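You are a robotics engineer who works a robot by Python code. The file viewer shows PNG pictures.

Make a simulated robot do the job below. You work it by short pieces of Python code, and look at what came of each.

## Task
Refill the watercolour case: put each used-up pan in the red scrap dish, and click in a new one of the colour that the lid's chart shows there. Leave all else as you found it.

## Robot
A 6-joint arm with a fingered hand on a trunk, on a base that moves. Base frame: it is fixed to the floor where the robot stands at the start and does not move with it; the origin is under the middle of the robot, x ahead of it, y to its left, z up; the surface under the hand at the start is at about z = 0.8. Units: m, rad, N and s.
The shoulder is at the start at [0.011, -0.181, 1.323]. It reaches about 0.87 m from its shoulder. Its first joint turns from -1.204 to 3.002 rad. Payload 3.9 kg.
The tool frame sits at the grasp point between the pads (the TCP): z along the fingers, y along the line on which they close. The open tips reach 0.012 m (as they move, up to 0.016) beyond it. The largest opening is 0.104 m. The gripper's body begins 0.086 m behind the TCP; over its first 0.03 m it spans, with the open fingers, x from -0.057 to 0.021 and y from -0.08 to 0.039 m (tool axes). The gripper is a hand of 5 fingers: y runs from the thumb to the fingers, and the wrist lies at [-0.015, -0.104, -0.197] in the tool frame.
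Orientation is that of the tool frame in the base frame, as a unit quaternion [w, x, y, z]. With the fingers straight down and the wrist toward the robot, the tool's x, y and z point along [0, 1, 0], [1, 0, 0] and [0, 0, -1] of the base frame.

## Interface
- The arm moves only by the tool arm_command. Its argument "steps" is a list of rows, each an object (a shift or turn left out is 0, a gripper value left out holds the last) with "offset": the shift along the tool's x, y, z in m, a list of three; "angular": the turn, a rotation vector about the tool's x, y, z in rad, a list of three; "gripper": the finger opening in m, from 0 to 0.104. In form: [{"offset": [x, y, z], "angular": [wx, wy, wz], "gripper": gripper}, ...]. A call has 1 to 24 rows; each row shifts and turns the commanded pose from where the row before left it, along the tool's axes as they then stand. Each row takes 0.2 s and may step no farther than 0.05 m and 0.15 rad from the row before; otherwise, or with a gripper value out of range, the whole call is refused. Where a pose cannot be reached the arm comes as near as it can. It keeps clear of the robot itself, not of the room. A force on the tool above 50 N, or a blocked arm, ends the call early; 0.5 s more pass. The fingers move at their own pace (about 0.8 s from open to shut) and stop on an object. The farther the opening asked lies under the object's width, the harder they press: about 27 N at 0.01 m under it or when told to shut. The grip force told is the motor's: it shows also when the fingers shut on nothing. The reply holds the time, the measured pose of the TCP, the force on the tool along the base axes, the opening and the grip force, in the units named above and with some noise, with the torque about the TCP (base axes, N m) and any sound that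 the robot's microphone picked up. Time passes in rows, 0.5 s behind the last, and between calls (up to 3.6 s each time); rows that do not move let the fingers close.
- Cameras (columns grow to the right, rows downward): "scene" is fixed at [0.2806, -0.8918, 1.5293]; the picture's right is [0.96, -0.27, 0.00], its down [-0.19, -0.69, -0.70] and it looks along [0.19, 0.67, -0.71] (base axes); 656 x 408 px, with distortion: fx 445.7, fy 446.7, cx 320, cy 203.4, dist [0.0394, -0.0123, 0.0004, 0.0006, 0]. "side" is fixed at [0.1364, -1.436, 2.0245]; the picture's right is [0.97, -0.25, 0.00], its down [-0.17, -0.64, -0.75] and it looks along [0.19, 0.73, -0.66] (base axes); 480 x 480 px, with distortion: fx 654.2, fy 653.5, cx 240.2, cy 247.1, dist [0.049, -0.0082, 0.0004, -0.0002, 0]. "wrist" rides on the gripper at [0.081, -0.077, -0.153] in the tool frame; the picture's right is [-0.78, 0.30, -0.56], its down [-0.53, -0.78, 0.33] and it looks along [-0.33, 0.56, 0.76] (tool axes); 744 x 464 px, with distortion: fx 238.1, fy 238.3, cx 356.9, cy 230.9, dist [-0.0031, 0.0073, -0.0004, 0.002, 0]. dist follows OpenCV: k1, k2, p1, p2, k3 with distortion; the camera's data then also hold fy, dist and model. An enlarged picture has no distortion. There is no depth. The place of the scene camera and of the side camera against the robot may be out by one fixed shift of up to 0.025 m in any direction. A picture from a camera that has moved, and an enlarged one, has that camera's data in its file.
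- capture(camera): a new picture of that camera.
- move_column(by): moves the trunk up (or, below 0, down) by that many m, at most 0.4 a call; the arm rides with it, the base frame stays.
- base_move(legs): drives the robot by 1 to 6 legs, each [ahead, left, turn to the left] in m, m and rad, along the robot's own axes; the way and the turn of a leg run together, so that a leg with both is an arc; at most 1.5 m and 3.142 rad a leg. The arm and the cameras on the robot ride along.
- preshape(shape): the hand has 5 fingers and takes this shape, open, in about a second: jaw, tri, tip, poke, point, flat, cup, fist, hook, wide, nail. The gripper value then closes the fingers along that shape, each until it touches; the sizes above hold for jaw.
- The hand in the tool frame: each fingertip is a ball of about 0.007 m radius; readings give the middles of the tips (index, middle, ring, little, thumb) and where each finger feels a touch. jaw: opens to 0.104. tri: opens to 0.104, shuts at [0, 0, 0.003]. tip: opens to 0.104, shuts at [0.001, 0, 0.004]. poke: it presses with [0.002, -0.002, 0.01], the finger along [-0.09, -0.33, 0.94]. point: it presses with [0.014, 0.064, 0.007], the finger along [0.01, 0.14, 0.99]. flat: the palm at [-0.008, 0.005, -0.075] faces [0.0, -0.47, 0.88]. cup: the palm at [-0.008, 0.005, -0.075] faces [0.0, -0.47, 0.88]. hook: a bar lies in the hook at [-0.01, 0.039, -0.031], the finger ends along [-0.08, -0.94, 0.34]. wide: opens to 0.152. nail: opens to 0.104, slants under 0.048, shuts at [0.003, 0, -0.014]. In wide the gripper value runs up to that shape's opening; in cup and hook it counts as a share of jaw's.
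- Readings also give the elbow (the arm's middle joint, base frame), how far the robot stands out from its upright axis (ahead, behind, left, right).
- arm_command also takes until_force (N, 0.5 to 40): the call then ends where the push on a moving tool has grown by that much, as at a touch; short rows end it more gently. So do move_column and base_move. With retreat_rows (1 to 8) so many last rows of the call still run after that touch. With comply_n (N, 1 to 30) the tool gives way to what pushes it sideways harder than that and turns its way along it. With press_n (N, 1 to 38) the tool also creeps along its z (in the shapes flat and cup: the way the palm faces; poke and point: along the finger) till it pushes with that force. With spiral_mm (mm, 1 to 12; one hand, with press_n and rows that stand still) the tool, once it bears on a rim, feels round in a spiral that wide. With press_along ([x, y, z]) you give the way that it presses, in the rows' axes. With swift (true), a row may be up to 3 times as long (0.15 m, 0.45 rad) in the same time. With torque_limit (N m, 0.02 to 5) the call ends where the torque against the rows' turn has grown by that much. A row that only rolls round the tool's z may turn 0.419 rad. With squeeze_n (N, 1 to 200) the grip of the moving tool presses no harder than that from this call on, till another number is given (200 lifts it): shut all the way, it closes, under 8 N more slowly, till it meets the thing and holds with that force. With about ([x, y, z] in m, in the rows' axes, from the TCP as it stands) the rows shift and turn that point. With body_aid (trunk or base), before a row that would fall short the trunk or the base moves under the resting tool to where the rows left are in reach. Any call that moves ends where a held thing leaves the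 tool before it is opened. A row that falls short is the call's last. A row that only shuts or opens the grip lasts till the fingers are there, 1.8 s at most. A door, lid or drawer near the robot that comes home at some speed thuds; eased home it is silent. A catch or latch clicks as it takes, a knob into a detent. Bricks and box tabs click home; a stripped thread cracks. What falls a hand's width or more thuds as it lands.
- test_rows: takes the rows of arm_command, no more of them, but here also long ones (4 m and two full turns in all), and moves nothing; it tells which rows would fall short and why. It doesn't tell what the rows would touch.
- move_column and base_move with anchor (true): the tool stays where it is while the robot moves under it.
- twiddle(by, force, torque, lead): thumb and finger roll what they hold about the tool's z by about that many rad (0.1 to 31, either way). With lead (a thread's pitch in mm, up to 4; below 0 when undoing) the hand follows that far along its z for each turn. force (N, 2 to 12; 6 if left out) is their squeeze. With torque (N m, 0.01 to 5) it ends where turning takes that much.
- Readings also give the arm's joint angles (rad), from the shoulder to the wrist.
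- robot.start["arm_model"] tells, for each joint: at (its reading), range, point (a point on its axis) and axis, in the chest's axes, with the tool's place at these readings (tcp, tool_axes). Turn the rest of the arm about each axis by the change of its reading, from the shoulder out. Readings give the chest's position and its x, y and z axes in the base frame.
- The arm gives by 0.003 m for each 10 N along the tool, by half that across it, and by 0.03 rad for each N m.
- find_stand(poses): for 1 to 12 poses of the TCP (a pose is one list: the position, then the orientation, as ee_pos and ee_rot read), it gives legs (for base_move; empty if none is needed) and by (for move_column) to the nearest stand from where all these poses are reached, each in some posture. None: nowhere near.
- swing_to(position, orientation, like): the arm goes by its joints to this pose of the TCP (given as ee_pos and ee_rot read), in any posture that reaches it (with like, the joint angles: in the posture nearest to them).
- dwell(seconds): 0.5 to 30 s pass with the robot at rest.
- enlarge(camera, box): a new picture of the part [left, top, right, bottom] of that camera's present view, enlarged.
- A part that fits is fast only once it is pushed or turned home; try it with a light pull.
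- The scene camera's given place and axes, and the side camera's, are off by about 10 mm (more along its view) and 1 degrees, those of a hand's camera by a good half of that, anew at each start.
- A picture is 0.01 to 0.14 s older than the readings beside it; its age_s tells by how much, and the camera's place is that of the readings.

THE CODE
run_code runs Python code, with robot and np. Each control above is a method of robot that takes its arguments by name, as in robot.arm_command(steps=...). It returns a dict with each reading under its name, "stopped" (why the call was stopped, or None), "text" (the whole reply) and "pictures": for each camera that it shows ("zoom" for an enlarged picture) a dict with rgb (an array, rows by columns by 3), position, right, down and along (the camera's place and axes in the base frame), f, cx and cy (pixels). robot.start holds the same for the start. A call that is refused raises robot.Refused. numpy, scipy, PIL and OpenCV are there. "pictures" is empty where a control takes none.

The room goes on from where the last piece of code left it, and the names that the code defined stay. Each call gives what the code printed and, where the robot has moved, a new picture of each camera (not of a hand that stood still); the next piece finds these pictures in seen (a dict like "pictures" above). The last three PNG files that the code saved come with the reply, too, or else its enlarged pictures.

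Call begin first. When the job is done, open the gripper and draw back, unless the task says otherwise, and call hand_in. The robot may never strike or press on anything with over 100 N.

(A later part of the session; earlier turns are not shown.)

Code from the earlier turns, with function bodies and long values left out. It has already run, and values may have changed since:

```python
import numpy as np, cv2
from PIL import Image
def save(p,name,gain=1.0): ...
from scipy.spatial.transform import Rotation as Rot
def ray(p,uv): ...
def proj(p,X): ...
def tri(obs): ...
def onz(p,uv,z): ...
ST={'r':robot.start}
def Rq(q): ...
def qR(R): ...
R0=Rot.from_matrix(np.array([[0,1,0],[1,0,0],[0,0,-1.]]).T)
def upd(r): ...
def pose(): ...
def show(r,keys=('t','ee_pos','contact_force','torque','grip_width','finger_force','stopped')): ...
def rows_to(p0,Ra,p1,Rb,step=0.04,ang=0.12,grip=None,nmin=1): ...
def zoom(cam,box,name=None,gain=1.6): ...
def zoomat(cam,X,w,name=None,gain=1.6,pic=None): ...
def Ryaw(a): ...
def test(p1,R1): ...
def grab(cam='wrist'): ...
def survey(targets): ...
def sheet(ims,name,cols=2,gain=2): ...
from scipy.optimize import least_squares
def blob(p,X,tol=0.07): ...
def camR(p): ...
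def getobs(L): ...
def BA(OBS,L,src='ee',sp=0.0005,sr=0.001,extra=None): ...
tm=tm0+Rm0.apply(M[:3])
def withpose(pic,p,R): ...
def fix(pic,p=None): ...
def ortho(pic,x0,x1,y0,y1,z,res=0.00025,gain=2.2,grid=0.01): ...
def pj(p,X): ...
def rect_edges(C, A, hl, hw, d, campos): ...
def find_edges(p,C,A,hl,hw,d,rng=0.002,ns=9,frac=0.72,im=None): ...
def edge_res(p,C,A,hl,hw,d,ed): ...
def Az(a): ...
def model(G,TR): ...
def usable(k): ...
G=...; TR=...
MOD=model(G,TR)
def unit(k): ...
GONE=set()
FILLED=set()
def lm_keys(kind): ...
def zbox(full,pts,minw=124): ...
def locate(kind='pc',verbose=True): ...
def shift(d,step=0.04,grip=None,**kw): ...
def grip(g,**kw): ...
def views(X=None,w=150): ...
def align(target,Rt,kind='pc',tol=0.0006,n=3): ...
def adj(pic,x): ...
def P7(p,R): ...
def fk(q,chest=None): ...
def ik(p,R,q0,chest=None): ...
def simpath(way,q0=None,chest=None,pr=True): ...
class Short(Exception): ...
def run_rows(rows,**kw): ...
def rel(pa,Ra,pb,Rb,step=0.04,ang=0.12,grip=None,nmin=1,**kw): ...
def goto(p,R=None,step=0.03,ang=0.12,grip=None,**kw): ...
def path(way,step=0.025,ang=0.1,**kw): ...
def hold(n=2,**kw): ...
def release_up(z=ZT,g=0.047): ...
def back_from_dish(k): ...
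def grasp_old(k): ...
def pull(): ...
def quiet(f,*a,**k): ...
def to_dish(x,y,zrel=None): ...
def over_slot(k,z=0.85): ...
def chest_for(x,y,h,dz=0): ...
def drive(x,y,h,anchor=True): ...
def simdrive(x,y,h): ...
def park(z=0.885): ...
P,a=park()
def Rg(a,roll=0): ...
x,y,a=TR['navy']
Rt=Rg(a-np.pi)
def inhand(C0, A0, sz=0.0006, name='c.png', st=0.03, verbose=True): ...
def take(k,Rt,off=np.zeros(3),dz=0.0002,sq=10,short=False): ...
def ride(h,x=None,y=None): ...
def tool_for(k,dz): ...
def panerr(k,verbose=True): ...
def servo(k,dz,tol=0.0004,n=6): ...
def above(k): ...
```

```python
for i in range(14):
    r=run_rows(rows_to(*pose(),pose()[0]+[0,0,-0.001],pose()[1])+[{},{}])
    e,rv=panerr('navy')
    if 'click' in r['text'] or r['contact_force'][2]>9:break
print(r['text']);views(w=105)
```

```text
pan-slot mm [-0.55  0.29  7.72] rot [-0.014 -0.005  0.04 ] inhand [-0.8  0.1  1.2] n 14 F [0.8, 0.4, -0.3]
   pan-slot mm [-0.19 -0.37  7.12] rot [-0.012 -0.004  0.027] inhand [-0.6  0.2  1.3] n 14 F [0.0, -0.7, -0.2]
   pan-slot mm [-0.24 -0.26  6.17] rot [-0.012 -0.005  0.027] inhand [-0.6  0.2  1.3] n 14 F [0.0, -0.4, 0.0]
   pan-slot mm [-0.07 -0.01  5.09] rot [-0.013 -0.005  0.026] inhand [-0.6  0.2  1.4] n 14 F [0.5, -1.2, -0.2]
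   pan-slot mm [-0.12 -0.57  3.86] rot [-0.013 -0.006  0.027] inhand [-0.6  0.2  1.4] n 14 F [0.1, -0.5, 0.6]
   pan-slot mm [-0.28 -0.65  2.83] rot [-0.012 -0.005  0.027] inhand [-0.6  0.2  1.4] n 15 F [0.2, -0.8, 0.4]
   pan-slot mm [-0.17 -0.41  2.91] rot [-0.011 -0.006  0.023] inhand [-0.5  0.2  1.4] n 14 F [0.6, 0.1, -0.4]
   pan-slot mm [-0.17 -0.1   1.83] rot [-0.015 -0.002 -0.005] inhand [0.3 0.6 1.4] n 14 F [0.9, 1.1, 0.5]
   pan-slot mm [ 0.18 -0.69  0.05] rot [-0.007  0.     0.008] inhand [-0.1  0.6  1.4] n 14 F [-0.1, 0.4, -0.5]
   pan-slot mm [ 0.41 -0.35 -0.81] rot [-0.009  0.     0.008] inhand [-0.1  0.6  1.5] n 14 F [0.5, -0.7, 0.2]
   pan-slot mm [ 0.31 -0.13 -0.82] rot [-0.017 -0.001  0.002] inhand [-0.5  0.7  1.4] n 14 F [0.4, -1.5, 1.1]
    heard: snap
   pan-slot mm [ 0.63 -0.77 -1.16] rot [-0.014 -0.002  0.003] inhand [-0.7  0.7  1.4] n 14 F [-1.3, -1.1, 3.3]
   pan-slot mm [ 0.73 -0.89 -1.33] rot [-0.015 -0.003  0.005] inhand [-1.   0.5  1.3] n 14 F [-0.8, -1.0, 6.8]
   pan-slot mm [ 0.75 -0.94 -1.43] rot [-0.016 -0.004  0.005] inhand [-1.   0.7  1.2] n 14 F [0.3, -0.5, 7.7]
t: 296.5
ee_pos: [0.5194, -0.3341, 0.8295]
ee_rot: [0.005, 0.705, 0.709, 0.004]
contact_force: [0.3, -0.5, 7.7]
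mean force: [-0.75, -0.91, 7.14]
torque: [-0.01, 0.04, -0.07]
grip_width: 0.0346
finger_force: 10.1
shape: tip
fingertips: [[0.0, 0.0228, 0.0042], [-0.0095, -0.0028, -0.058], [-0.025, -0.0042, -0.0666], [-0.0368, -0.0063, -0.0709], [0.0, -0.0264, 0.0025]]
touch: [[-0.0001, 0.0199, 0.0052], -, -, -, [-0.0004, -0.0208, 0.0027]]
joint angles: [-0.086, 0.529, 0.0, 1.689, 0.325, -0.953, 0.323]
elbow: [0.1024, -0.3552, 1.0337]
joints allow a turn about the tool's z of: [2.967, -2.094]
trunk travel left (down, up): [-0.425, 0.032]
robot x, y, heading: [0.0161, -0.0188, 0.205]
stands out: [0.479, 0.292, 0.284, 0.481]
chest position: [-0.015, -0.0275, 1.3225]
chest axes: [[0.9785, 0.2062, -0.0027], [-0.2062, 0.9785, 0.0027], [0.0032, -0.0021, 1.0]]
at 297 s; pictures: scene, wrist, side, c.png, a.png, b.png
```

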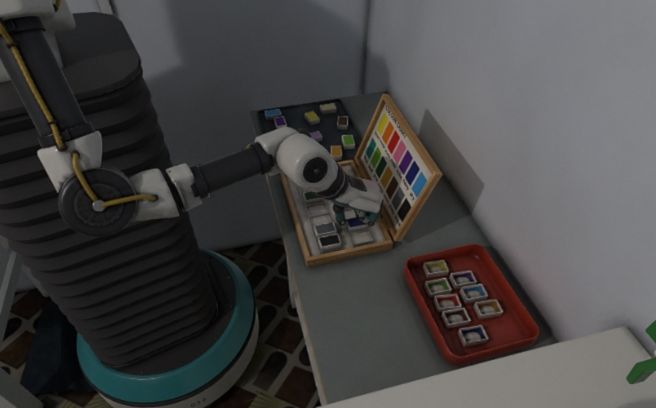

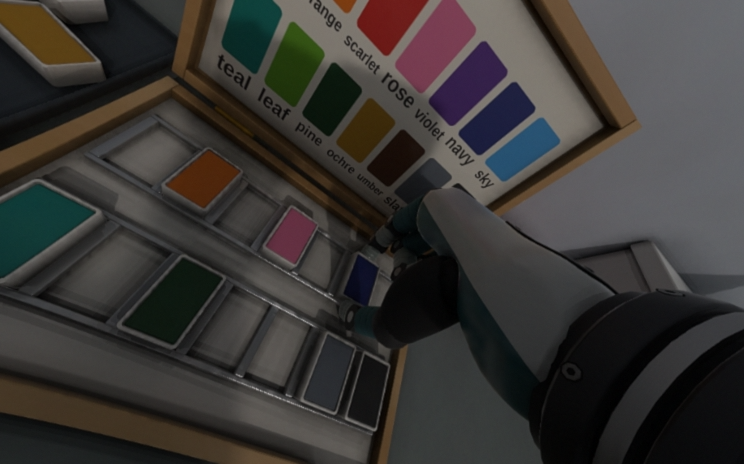

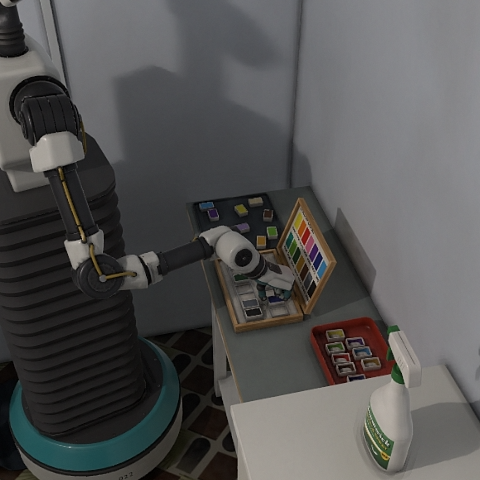

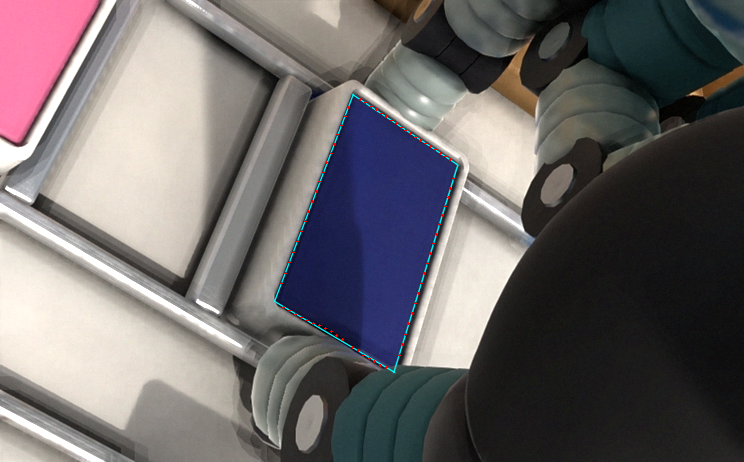

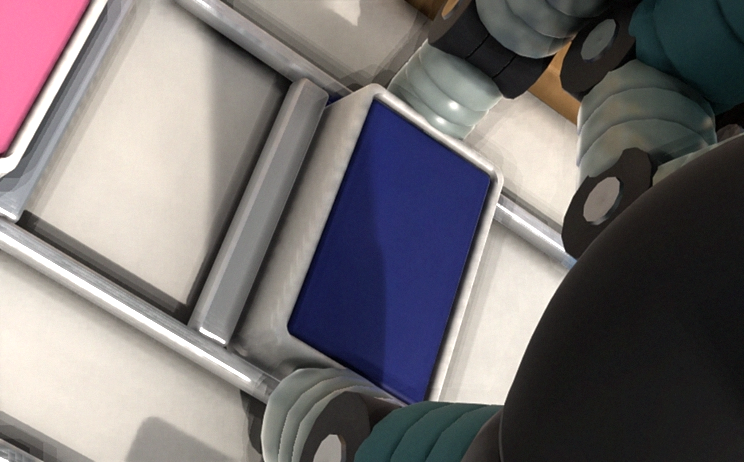

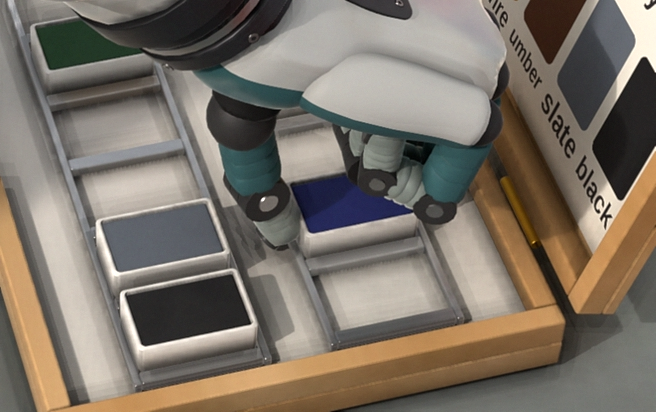

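```python
def zstep(dz):
    p,R=pose();return run_rows(rows_to(p,R,p+[0,0,dz],R)+[{},{},{}])
def mf(r): return np.array(r.get('mean force',r['contact_force']))
def tug():
    fs=[]
    r=hold(3)
    if mf(r)[2]>4:r=zstep(0.0012)
    for i in range(10):
        r=zstep(0.0005);fs.append(round(mf(r)[2],1))
        if 'pop' in r['text'] or mf(r)[2]<-1.2:break
    print('   tug',fs)
    ok='pop' not in r['text'] and mf(r)[2]<-1.2
    return ok
print(tug());e,rv=panerr('navy')
```

```text
tug [np.float64(4.6), np.float64(4.6), np.float64(2.6), np.float64(1.8), np.float64(1.6), np.float64(2.2), np.float64(1.4), np.float64(-0.2), np.float64(-2.6)]
True
   pan-slot mm [ 0.35 -0.47 -0.56] rot [-0.008  0.005  0.002] inhand [-0.4  0.6  1.4] n 14 F [2.2, -0.5, -2.9]
at 306 s; pictures: scene, wrist, side, c.png
```

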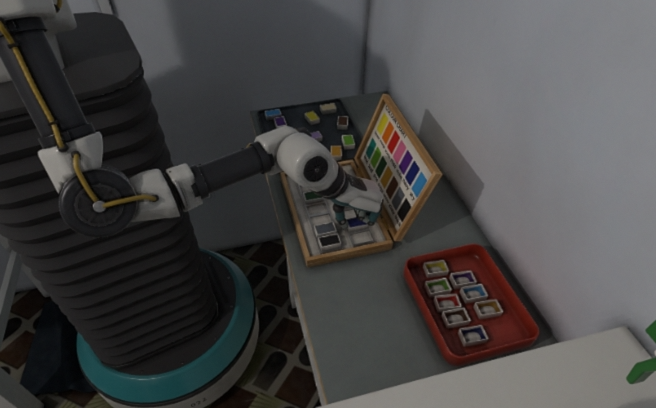

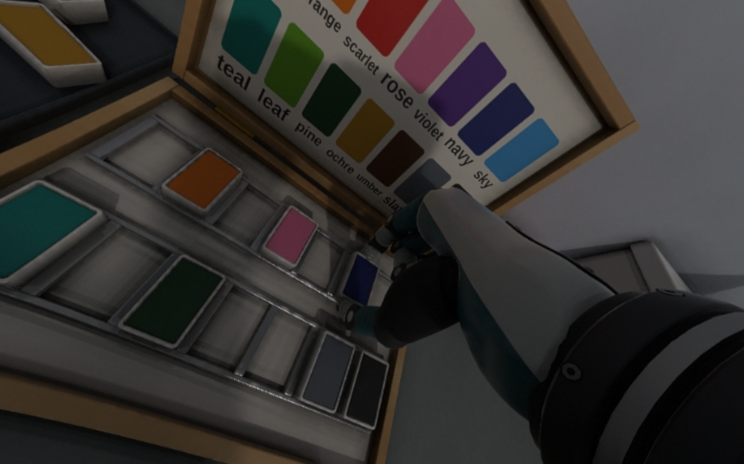

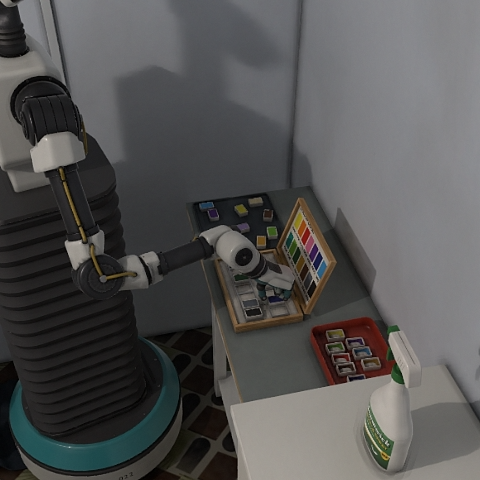

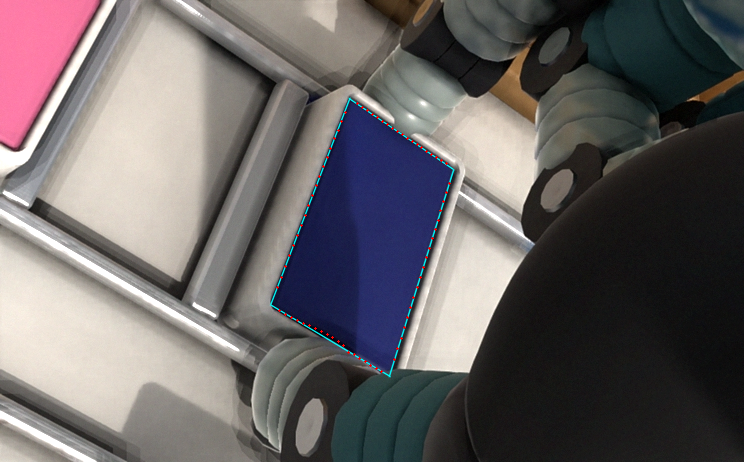

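```python
def letgo():
    r=zstep(-0.0013);print('   F before release',mf(r))
    r=release_up(0.885);ST['roll']=0;return r
letgo()
ride(0.72)
def hover(k,Rt,g=0.047,off=np.zeros(3)):
    C=MOD['t_'+k][0]+off
    r=goto([C[0],C[1],0.87],Rt,step=0.02,grip=g);r=goto([C[0],C[1],0.84],Rt,step=0.012)
    return align(np.array([C[0],C[1],0.84])+Rt.apply([0,0.0008,0]),Rt,'t',tol=0.0008)
Rt=Rg(TR['scarlet'][2]-np.pi/2)
hover('scarlet',Rt,0.035);views()
SPOT=np.array([0.478,-0.08,G['tz']])
simpath([(SPOT+[0,0,0.03],Rg(1.57)),(SPOT,Rg(1.57)),(SPOT+[0,0,0.03],Rg(0)),(SPOT,Rg(0))]);
```

```text
F before release [ 1.03 -1.88 -1.89]
[0.0177, -0.0153, 0.722] [0.4728, -0.0134, 0.8846] [-0.3, 0.23, 0.0, 2.185, -0.042, -1.281, 0.438] None []
loc n 9 med 0.21 d mm [ 0.  -0.5  0.3] drot [ 0.0019  0.004  -0.    ] p [ 0.4468 -0.07    0.8378] rot [0.002  0.0023 0.1295]
loc n 9 med 0.22 d mm [-0.3  1.  -1.7] drot [ 0.0008  0.0008 -0.0004] p [ 0.4455 -0.0659  0.8406] rot [0.002  0.0026 0.129 ]
loc n 9 med 0.20 d mm [-1.  -0.  -0.2] drot [ 0.0014  0.0008 -0.0007] p [ 0.4458 -0.0672  0.8395] rot [0.0025 0.0025 0.1299]
[ 0.478  -0.08    0.8469] q [-0.48  1.05  1.98  1.33 -0.77 -0.71] err 0.0000 max q2 1.05 min|q5| 0.67 elbow [ 0.29 -0.4   1.16]
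[ 0.478  -0.08    0.8169] q [-0.41  0.9   1.89  1.28 -0.86 -0.81] err 0.0000 max q2 0.90 min|q5| 0.86 elbow [ 0.27 -0.38  1.12]
[ 0.478  -0.08    0.8469] q [-0.4   0.3   2.07 -0.23 -1.23  0.93] err 0.0000 max q2 0.89 min|q5| 0.70 elbow [ 0.13 -0.28  1.02]
[ 0.478  -0.08    0.8169] q [-0.4   0.26  1.97 -0.27 -1.14  0.94] err 0.0000 max q2 0.26 min|q5| 1.14 elbow [ 0.12 -0.28  1.02]
at 320 s; pictures: scene, wrist, side, a.png, b.png
```

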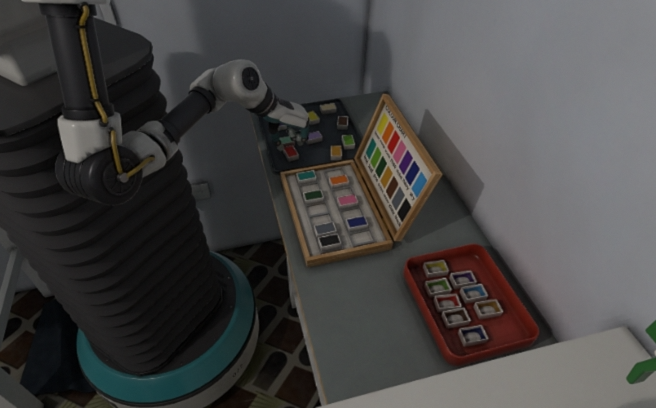

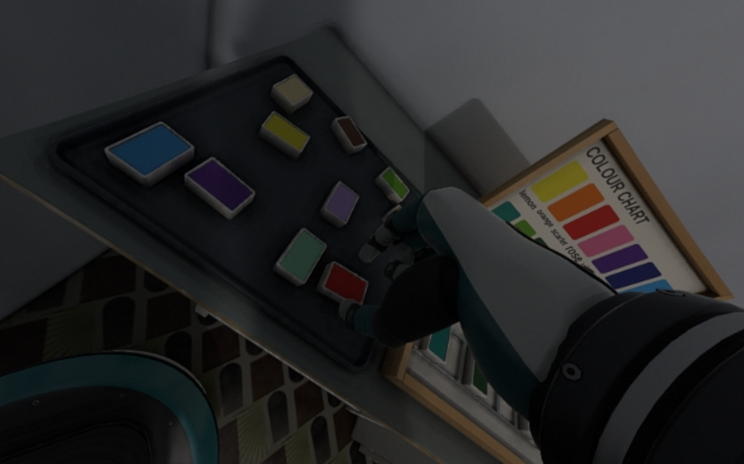

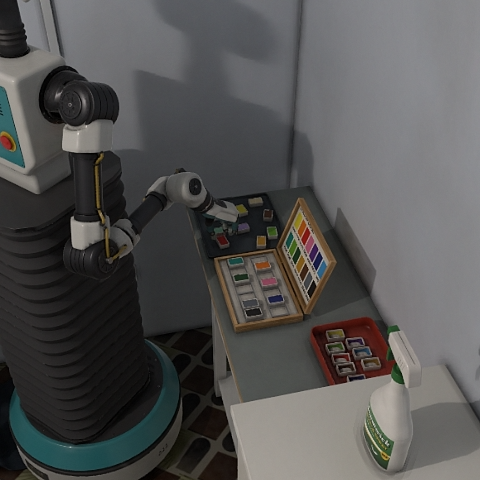

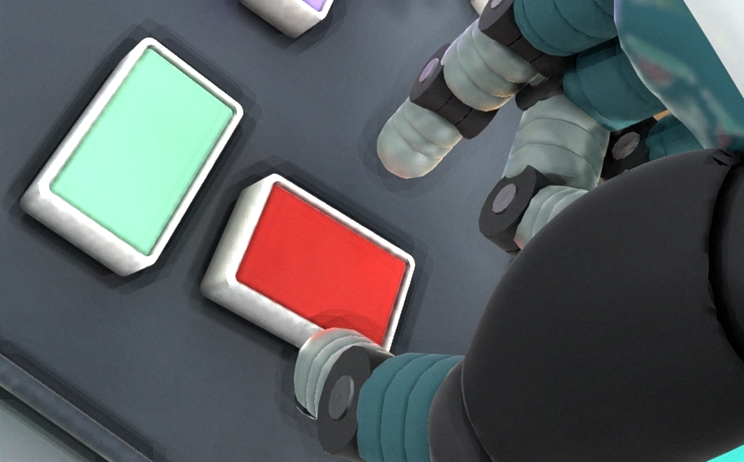

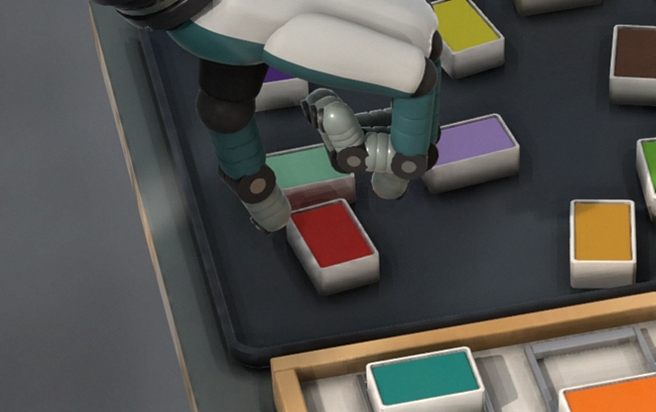

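```python
def measure_tray(k,guess):
    p,R=locate('t',verbose=False);full=withpose(grab(),p,R)
    C=np.array([guess[0],guess[1],G['tz']]);u,v=proj(full,C)[0]
    z=withpose(zoom('wrist',[u-70,v-44,u+70,v+44]),p,R);im=z['rgb'].astype(np.float32);x=np.array(guess,float)
    for rng in(0.004,0.002,0.001):
        ed=find_edges(z,np.array([x[0],x[1],G['tz']]),Az(x[2]),G['hl'],G['hw'],G['d'],rng=rng,ns=15,frac=0.8,im=im)
        assert len(ed)>=20,len(ed)
        s=least_squares(lambda x:edge_res(z,np.array([x[0],x[1],G['tz']]),Az(x[2]),G['hl'],G['hw'],G['d'],ed),x,loss='cauchy',x_scale=[0.001,0.001,0.05]);x=s.x
    print('   measured',k,x,'n',np.bincount([e[0] for e in ed],minlength=4),'med %.2f'%np.median(np.abs(s.fun)))
    TR[k]=x;MOD['t_'+k]=(np.array([x[0],x[1],G['tz']]),Az(x[2]),G['hl'],G['hw'],G['d']);GONE.discard(k)
def restage(k):
    C,A=ST['ih'];p,R=pose()
    goto([p[0],p[1],0.85],R,step=0.01)
    Rt=A.inv()
    if Rt.apply([0,1,0])[1]<0:Rt=Rot.from_rotvec([0,0,np.pi])*A.inv()
    T=SPOT-Rt.apply(C);print('   set-down yaw',(Rt*R0.inv()).as_rotvec())
    p,R=pose();goto([T[0],T[1],0.85],R,step=0.015)
    goto([T[0],T[1],0.85],Rt,ang=0.09)
    goto(T+[0,0,0.008],Rt,step=0.008)
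    r=shift([0,0,-0.014],step=0.002,until_force=2);show(r,('ee_pos','contact_force','grip_width'))
    assert abs(r['ee_pos'][2]-T[2])<0.004
    p,R=pose();Cw=p+R.apply(C)
    release_up(0.85,g=0.036)
    goto([SPOT[0],SPOT[1],0.85],Rg(0),ang=0.1,grip=0.047)
    measure_tray(k,[Cw[0],Cw[1],0.0])
take('scarlet',Rt,short=True)
restage('scarlet');views()
```

```text
{'ee_pos': [0.4477, -0.0656, 0.8174], 'contact_force': [1.1, -0.1, -0.1], 'grip_width': 0.0345}
loc n 9 med 0.19 d mm [-0.6 -0.7 -0.5] drot [0.0015 0.0025 0.0015] p [ 0.4471 -0.0663  0.8169] rot [0.0019 0.0031 0.1296]
   before closing [-0.4 -2.  -0. ]
{'ee_pos': [0.4478, -0.0656, 0.8176], 'contact_force': [-0.6, 0.5, 0.5], 'grip_width': 0.0209, 'finger_force': 10.1}
    [[-0.0006, 0.012, 0.0036], None, None, None, [0.0008, -0.0151, 0.0023]]
inhand n [19 16 16 19] C mm [-0.5 -0.1 -0.6] dC [-0.   0.9 -0.6] drot [0.0054 0.0113 0.004 ] med 0.17
{'ee_pos': [0.4472, -0.067, 0.8303], 'contact_force': [-0.2, 0.2, -0.6], 'grip_width': 0.0209, 'finger_force': 9.7}
inhand n [19 16 15 19] C mm [-0.4 -0.2 -0.8] dC [ 0.1 -0.1 -0.2] drot [ 0.0051  0.0005 -0.0013] med 0.14
   set-down yaw [-0.0018 -0.0135  1.5691]
   STOP stopped in row 6: the force on the tool changed by as much as was asked; the commanded pose now lies on the row's line, as far along as the tool got
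{'ee_pos': [0.4775, -0.0795, 0.8176], 'contact_force': [-0.1, -0.3, 0.8], 'grip_width': 0.0195}
   measured scarlet [ 0.4793 -0.0788  0.0212] n [15 13 15 14] med 0.25
at 341 s; pictures: scene, wrist, side, c.png, a.png, b.png
```

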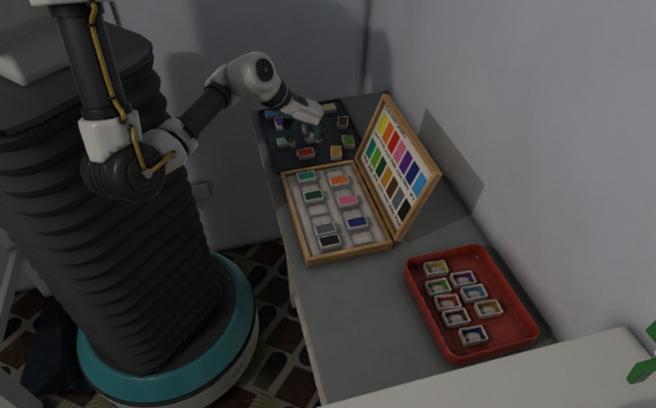

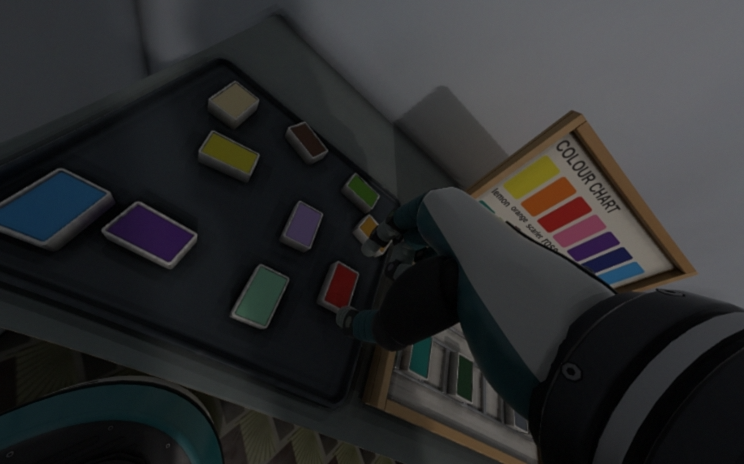

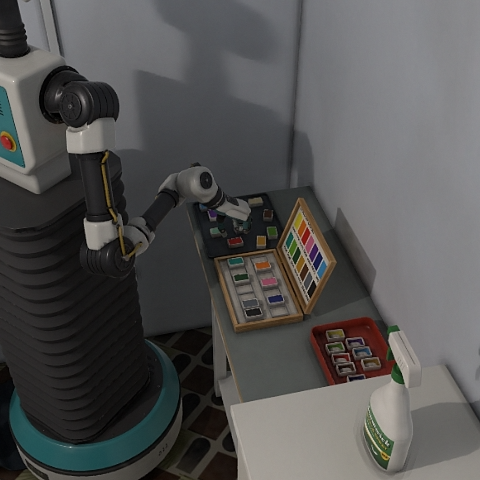

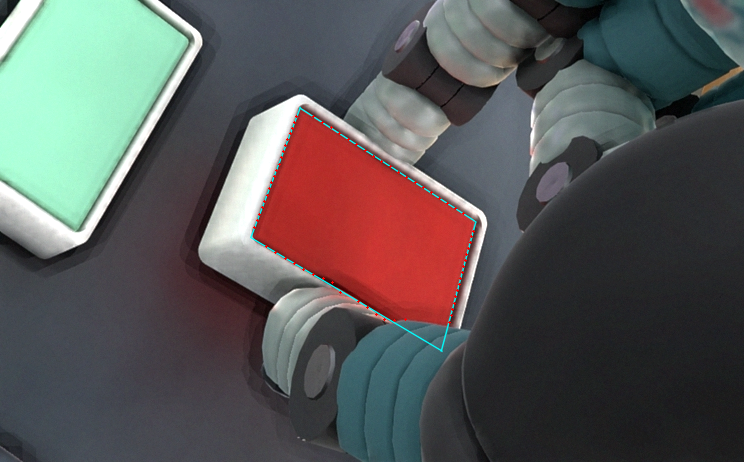

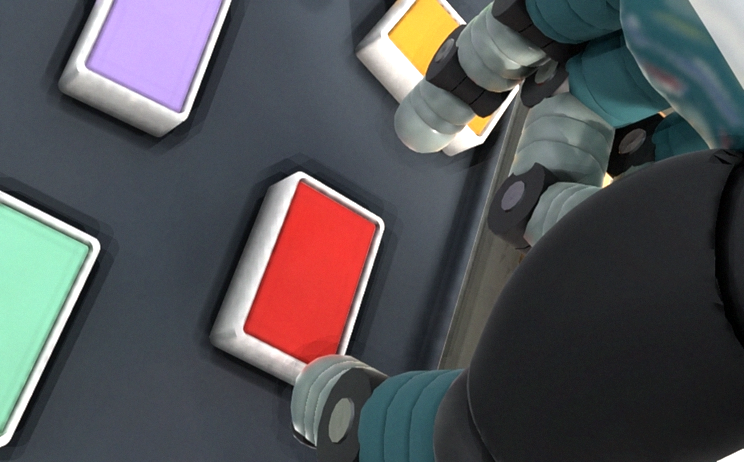

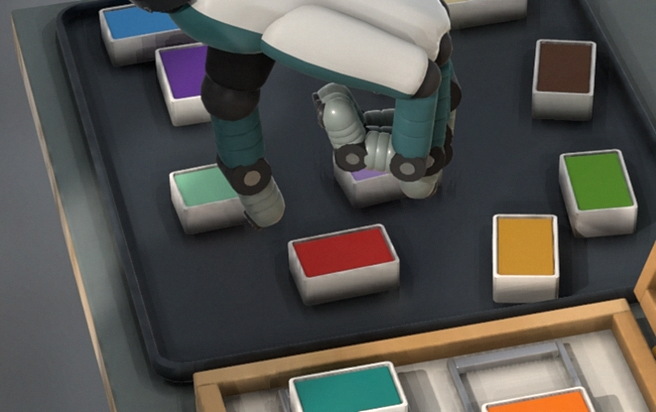

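```python
def take(k,Rt,off=np.zeros(3),dz=0.0002,sq=10,short=False):
    C,A=MOD['t_'+k][0].copy(),Rot.from_matrix(MOD['t_'+k][1])
    p,R=ST['loc'];T=C+off;T[2]=C[2]+dz
    r=rel(p,R,T,R,step=0.005,until_force=2.5);show(r,('ee_pos','contact_force','grip_width'))
    assert not r['stopped']
    p,R=locate('t')
    C0=R.inv().apply(C-p);A0=R.inv()*A;print('   before closing',np.round(C0*1000,1))
    r=grip(0.012 if short else 0.025,squeeze_n=sq);r=hold(2);show(r,('ee_pos','contact_force','grip_width','finger_force'));print('   ',r.get('touch'))
    GONE.add(k)
    C0[1]=-0.0003
    C1,A1=inhand(C0,A0,sz=0.0003,name=None)
    r=shift([0,0,0.012],step=0.004);show(r,('ee_pos','contact_force','grip_width','finger_force'))
    C2,A2=inhand(C1,A1,sz=0.0003)
    ST['ih']=(C2,A2);ST['ihz']=C2[2]
def panerr(k,verbose=True):
    p,R=locate('pc' if k not in('lemon','leaf') else 'pct',verbose=False)
    C,A=ST['ih'];C=C.copy();C=C+(C-tm)*(ST['ihz']-C[2])/(C-tm)[2]
    ST['ih']=inhand(C,A,sz=0.00025,st=0.01,verbose=False)
    C,A=ST['ih'];Cw=p+R.apply(C);e=Cw-MOD['p_'+k][0];rv=((R*A)*Rot.from_matrix(MOD['p_'+k][1]).inv())
    if rv.magnitude()>2:rv=rv*Rot.from_rotvec([0,0,np.pi])
    if verbose:print('   pan-slot mm',np.round(e*1000,2),'rot',np.round(rv.as_rotvec(),3),'inhand',np.round(C*1000,1),'n',ST['locn'],'F',mf(ST['r']))
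    return e,rv.as_rotvec()
def press(k):
    snap=False
    for i in range(20):
        r=zstep(-0.001);snap|='snap' in r['text']
        e,rv=panerr(k,verbose=(i%3==0 or mf(r)[2]>1))
        if snap and mf(r)[2]>4.5:break
        if mf(r)[2]>3 and e[2]>0.002:print('   sits on the rim');return False
        if mf(r)[2]>10:break
    return snap
def tug():
    fs=[];r=ST['r']
    for i in range(14):
        r=zstep(0.001 if mf(r)[2]>3.5 else 0.0004);fs.append(float(round(mf(r)[2],1)))
        if 'pop' in r['text'] or mf(r)[2]<-1.2:break
    print('   tug',fs)
    return 'pop' not in r['text'] and mf(r)[2]<-1.2
def letgo():
    for i in range(6):
        r=zstep(-0.0008)
        if mf(r)[2]>1.0:break
    print('   F before release',mf(r))
    r=release_up(0.885);ST['roll']=0;return r
def insert(k):
    print('   aligned',above(k))
    assert press(k)
    assert tug()
    panerr(k);letgo();FILLED.add(k)
FILLED.add('navy')
Rt=Rg(TR['scarlet'][2]);hover('scarlet',Rt);take('scarlet',Rt)
ride(0.3);insert('scarlet')
a=zoom('scene',[270,140,410,270],'a.png',1.5)
```

```text
loc n 9 med 0.23 d mm [ 0.2 -0.8 -0.3] drot [ 0.0001  0.0012 -0.    ] p [ 0.4798 -0.08    0.8394] rot [-0.0004  0.0006  0.0231]
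loc n 9 med 0.24 d mm [ 0.   0.4 -0.1] drot [ 0.0012  0.0033 -0.0007] p [ 0.4801 -0.0787  0.8402] rot [-0.001  -0.0002  0.0231]
{'ee_pos': [0.479, -0.0784, 0.8173], 'contact_force': [0.9, 0.1, -0.2], 'grip_width': 0.0441}
loc n 9 med 0.22 d mm [ 0.3 -1.1 -1.1] drot [ 0.0018  0.0016 -0.0007] p [ 0.4793 -0.0795  0.8162] rot [-0.0006  0.0014  0.0229]
   before closing [ 0.7  0.  -0.7]
{'ee_pos': [0.4792, -0.0782, 0.8176], 'contact_force': [0.8, -0.7, -0.4], 'grip_width': 0.0341, 'finger_force': 10.0}
    [[0.0004, 0.0196, 0.0042], None, None, None, [0.0003, -0.021, 0.0026]]
inhand n [19 16 19 19] C mm [ 0.4 -0.7 -0.8] dC [-0.4 -0.4 -0.1] drot [-0.0088 -0.0059 -0.0042] med 0.25
{'ee_pos': [0.4776, -0.0807, 0.8295], 'contact_force': [0.0, 0.2, 0.3], 'grip_width': 0.0341, 'finger_force': 10.1}
inhand n [19 16 19 19] C mm [ 0.5 -0.7 -0.9] dC [ 0.1 -0.1 -0.1] drot [ 0.0025 -0.0005  0.0005] med 0.16
[0.0154, -0.0155, 0.303] [0.4376, -0.1988, 0.8859] [-0.281, 0.227, 0.0, 2.18, -0.037, -1.302, 0.431] None []
   pan-slot mm [-0.99 -0.32 21.89] rot [ 0.008  0.012 -0.01 ] inhand [ 0.4 -0.7 -0.9] n 12 F [0.5 0.4 0.3]
   pan-slot mm [0.61 0.59 8.87] rot [-0.003 -0.001 -0.001] inhand [ 0.4 -0.7 -0.9] n 13 F [ 0.4 -0.3  0.2]
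   pan-slot mm [ 0.15 -0.27  8.42] rot [-0.004 -0.001 -0.   ] inhand [ 0.4 -0.7 -0.9] n 13 F [-0.7  0.3  0.3]
   aligned True
   pan-slot mm [-0.4  -0.06  6.96] rot [-0.004 -0.001 -0.001] inhand [ 0.4 -0.7 -0.9] n 13 F [ 0.07 -0.13  0.17]
   pan-slot mm [ 1.22 -0.18  4.64] rot [ 0.002  0.006 -0.011] inhand [ 0.9 -0.3 -0.9] n 13 F [ 0.24 -0.02 -0.37]
   pan-slot mm [ 1.79 -0.26  3.59] rot [-0.01  -0.009 -0.007] inhand [ 1.  -0.4 -1. ] n 12 F [-0.18  0.61  1.8 ]
   pan-slot mm [ 1.58 -0.5   3.4 ] rot [-0.011 -0.015  0.002] inhand [ 0.6 -0.3 -1. ] n 12 F [0.44 0.69 2.8 ]
   pan-slot mm [ 1.51 -0.5   3.02] rot [-0.012 -0.027  0.002] inhand [ 0.3 -0.2 -1.1] n 12 F [ 0.45 -0.16  4.29]
   sits on the rim
Traceback (most recent call last):
  File "code41", line 53, in <module>
    ride(0.3);insert('scarlet')
              ~~~~~~^^^^^^^^^^^
  File "code41", line 48, in insert
    assert press(k)
           ~~~~~^^^
AssertionError
at 364 s; pictures: scene, wrist, side, c.png
```

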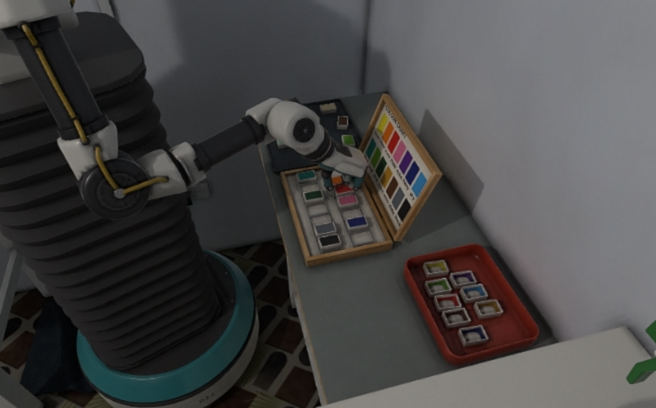

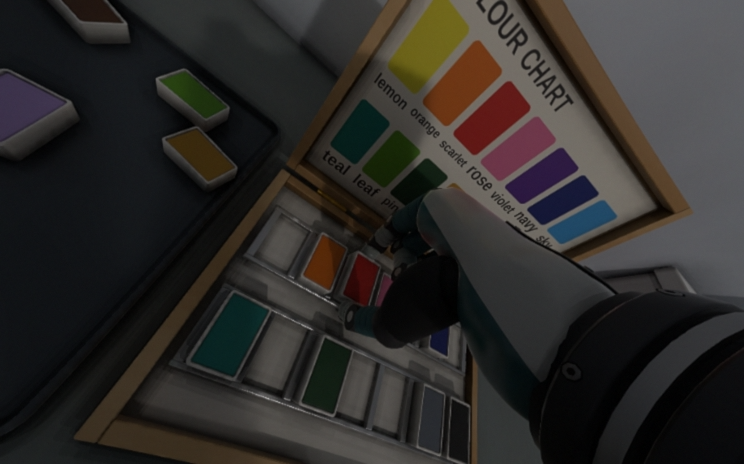

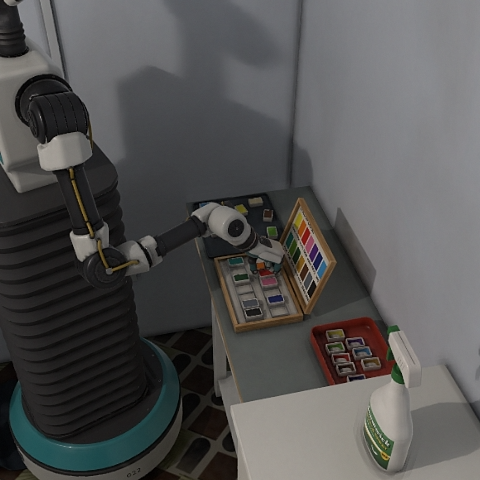

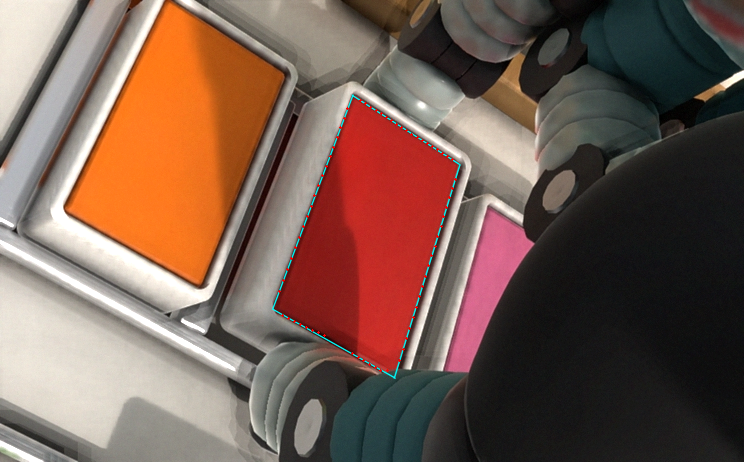

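```python
def step3(d):
    p,R=pose();return run_rows(rows_to(p,R,p+np.array(d),R)+[{},{},{}])
def press(k):
    snap=False;e,rv=panerr(k,verbose=False);tries=0
    for i in range(45):
        F=mf(ST['r'])[2];d=np.zeros(3)
        if e[2]>0.0015 and not snap:
            d[:2]=-0.6*e[:2]
            if F>2.5:
                tries+=1;print('   on the rim, lifting')
                if tries>3:return False
                r=zstep(0.003);e,rv=panerr(k);continue
            d[2]=0 if (np.abs(e[:2]).max()>0.0007 and e[2]<0.0065) else -0.001
        else:d[2]=-0.001
        r=step3(d);snap|='snap' in r['text']
        e,rv=panerr(k,verbose=(i%3==0 or mf(r)[2]>1))
        if snap and mf(r)[2]>4.5:break
        if mf(r)[2]>10:break
    return snap
r=zstep(0.004);panerr('scarlet')
assert press('scarlet')
assert tug()
panerr('scarlet');letgo();FILLED.add('scarlet')
a=zoom('scene',[270,140,410,270],'a.png',1.5)
```

```text
pan-slot mm [ 0.78 -0.39  3.99] rot [-0.005  0.005  0.007] inhand [ 0.5 -0.3 -0.8] n 13 F [-0.05 -0.06 -0.37]
   pan-slot mm [ 0.43 -0.1   3.7 ] rot [-0.004  0.006  0.006] inhand [ 0.5 -0.3 -0.9] n 13 F [ 0.04 -0.32 -0.22]
   pan-slot mm [ 0.21 -0.1   1.29] rot [ 0.001  0.005 -0.009] inhand [ 0.9 -0.4 -0.9] n 11 F [ 0.02 -0.23  0.2 ]
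   pan-slot mm [ 0.36 -0.18  0.57] rot [ 0.016  0.002 -0.003] inhand [ 0.7 -0.5 -0.9] n 11 F [-1.39 -0.41  2.01]
   pan-slot mm [0.26 0.15 0.32] rot [ 0.003  0.003 -0.008] inhand [ 0.8 -0.4 -0.9] n 11 F [ 0.46 -0.51  2.73]
   pan-slot mm [ 0.39  0.17 -0.01] rot [-0.002  0.002 -0.003] inhand [ 0.8 -0.5 -0.9] n 11 F [-0.61 -0.67  4.54]
   pan-slot mm [ 0.45  0.13 -0.09] rot [-0.007  0.001 -0.001] inhand [ 0.6 -0.7 -1. ] n 11 F [-1.81 -0.43  6.25]
   pan-slot mm [ 0.44  0.07 -0.2 ] rot [-0.009  0.001 -0.001] inhand [ 0.5 -0.5 -0.9] n 11 F [-0.69  0.14  8.1 ]
    heard: snap
   pan-slot mm [ 0.22 -0.11 -0.22] rot [-0.01   0.001  0.   ] inhand [ 0.4 -0.5 -0.9] n 11 F [-1.03  0.41  9.76]
   tug [8.2, 6.3, 4.7, 4.8, 2.1, 1.8, 1.1, -1.4]
   pan-slot mm [-0.27  0.19  0.54] rot [-0.004  0.008 -0.004] inhand [ 1.5 -1.3 -0.8] n 11 F [-1.53  1.64 -1.43]
   F before release [-0.31  0.31  2.04]
at 388 s; pictures: scene, wrist, side, c.png, a.png
```

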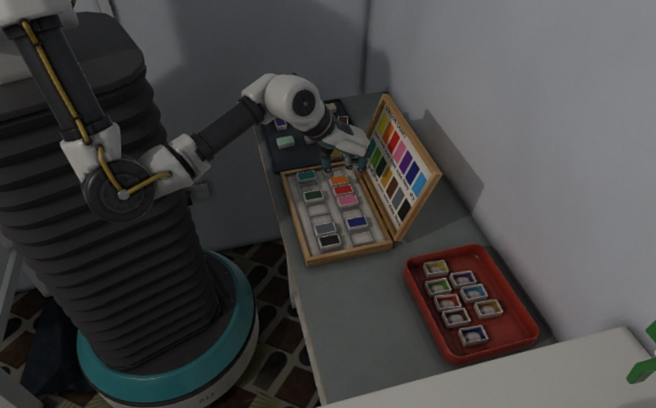

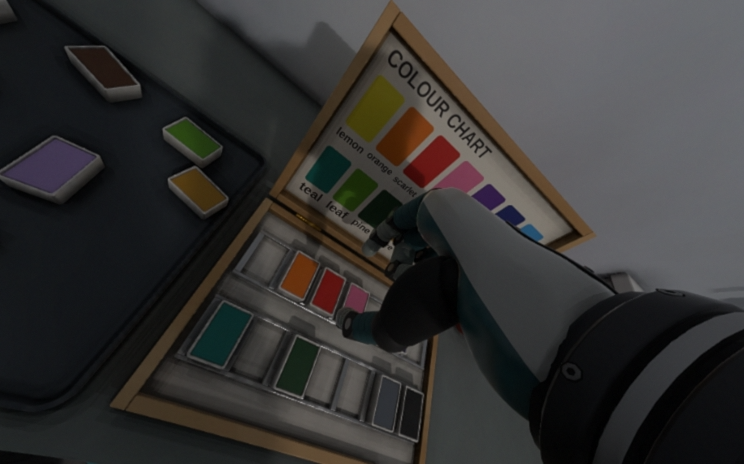

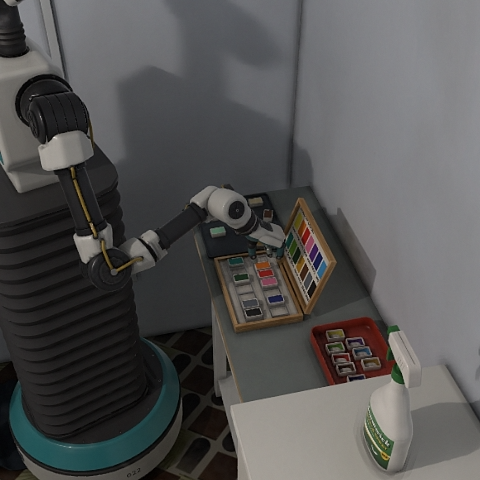

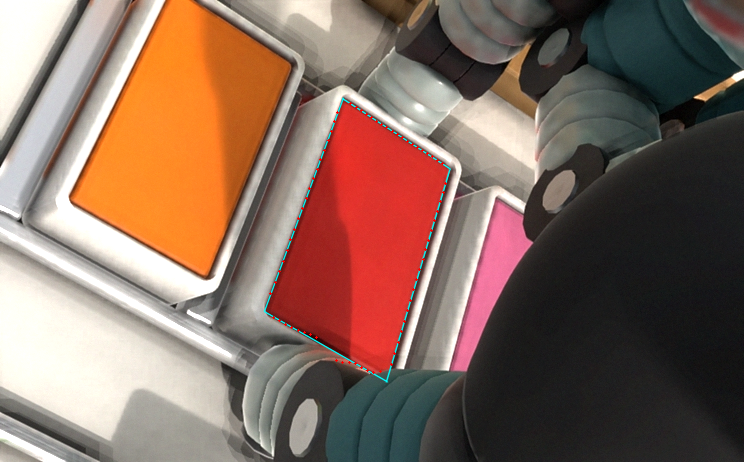

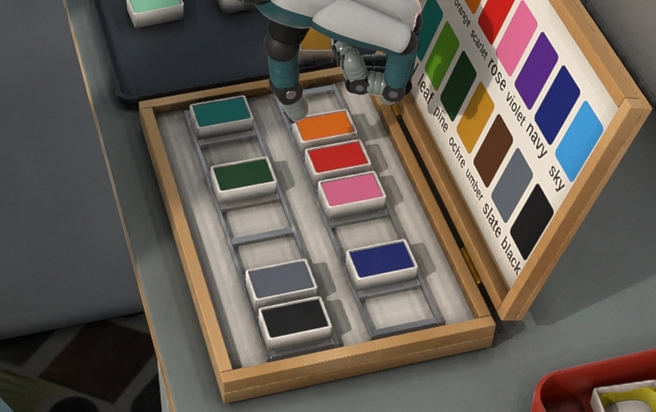

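```python
import inspect
def press(k):
    snap=False;e,rv=panerr(k,verbose=False);tries=0
    for i in range(45):
        F=mf(ST['r'])[2];d=np.zeros(3)
        if e[2]>0.0018 and not snap:
            d[:2]=-0.6*e[:2]
            if F>2.5:
                tries+=1;print('   on the rim, lifting')
                if tries>3:return False
                r=zstep(0.003);e,rv=panerr(k);continue
            d[2]=0 if (np.abs(e[:2]).max()>0.0007 and e[2]<0.0065) else -0.001
        else:d[2]=-0.001
        r=step3(d);snap|='snap' in r['text']
        e,rv=panerr(k,verbose=(i%3==0 or mf(r)[2]>1))
        if snap and mf(r)[2]>4.5:break
        if mf(r)[2]>14:break
    return snap
ride(0.72)
Rt=Rg(TR['leaf'][2]-np.pi/2,0.2);x,y,a=TR['leaf']
simpath([([x,y,0.87],Rt),([x,y,0.817],Rt),(SPOT+[0,0,0.03],Rt),(SPOT+[0,0,0.03],Rg(1.57,0.2)),(SPOT,Rg(1.57,0.2))]);
r=goto([0.55,-0.03,0.88],Rt,step=0.02,grip=0.035)
hover('leaf',Rt,0.035);views()
c=zoomat('side',pose()[0]+[0,0,0.05],130,'c.png')
```

```text
[0.0164, -0.0158, 0.726] [0.4732, -0.0114, 0.8851] [-0.3, 0.225, 0.0, 2.189, -0.049, -1.283, 0.429] None []
[ 0.5924 -0.0628  0.87  ] q [ 0.05  0.29  1.7  -0.32 -1.46  0.82] err 0.0000 max q2 0.29 min|q5| 1.35 elbow [ 0.24 -0.19  1.01]
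[ 0.5924 -0.0628  0.817 ] q [ 0.04  0.25  1.54 -0.36 -1.3   0.87] err 0.0000 max q2 0.25 min|q5| 1.30 elbow [ 0.23 -0.18  1.  ]
[ 0.478  -0.08    0.8469] q [-0.26  0.12  1.96 -0.5  -1.43  0.85] err 0.0000 max q2 0.21 min|q5| 1.38 elbow [ 0.13 -0.21  1.  ]
[ 0.478  -0.08    0.8469] q [-0.64  1.03  2.08  0.97 -0.58 -0.55] err 0.0000 max q2 1.03 min|q5| 0.58 elbow [ 0.27 -0.41  1.17]
[ 0.478  -0.08    0.8169] q [-0.55  0.87  1.99  0.99 -0.67 -0.73] err 0.0000 max q2 0.87 min|q5| 0.67 elbow [ 0.24 -0.39  1.13]
loc n 6 med 0.20 d mm [-0.5 -0.1  0. ] drot [ 0.0008  0.0015 -0.0009] p [ 0.5946 -0.0643  0.8399] rot [-0.1944  0.012  -0.1344]
loc n 6 med 0.20 d mm [-0.3  0.4 -0.1] drot [ 0.0002  0.0017 -0.0017] p [ 0.5937 -0.0636  0.8406] rot [-0.1946  0.0126 -0.1344]
loc n 6 med 0.19 d mm [-0.6 -0.7 -0.2] drot [ 0.0006  0.0004 -0.0012] p [ 0.5926 -0.0625  0.8392] rot [-0.1949  0.0118 -0.1343]
at 396 s; pictures: scene, wrist, side, a.png, b.png, c.png
```

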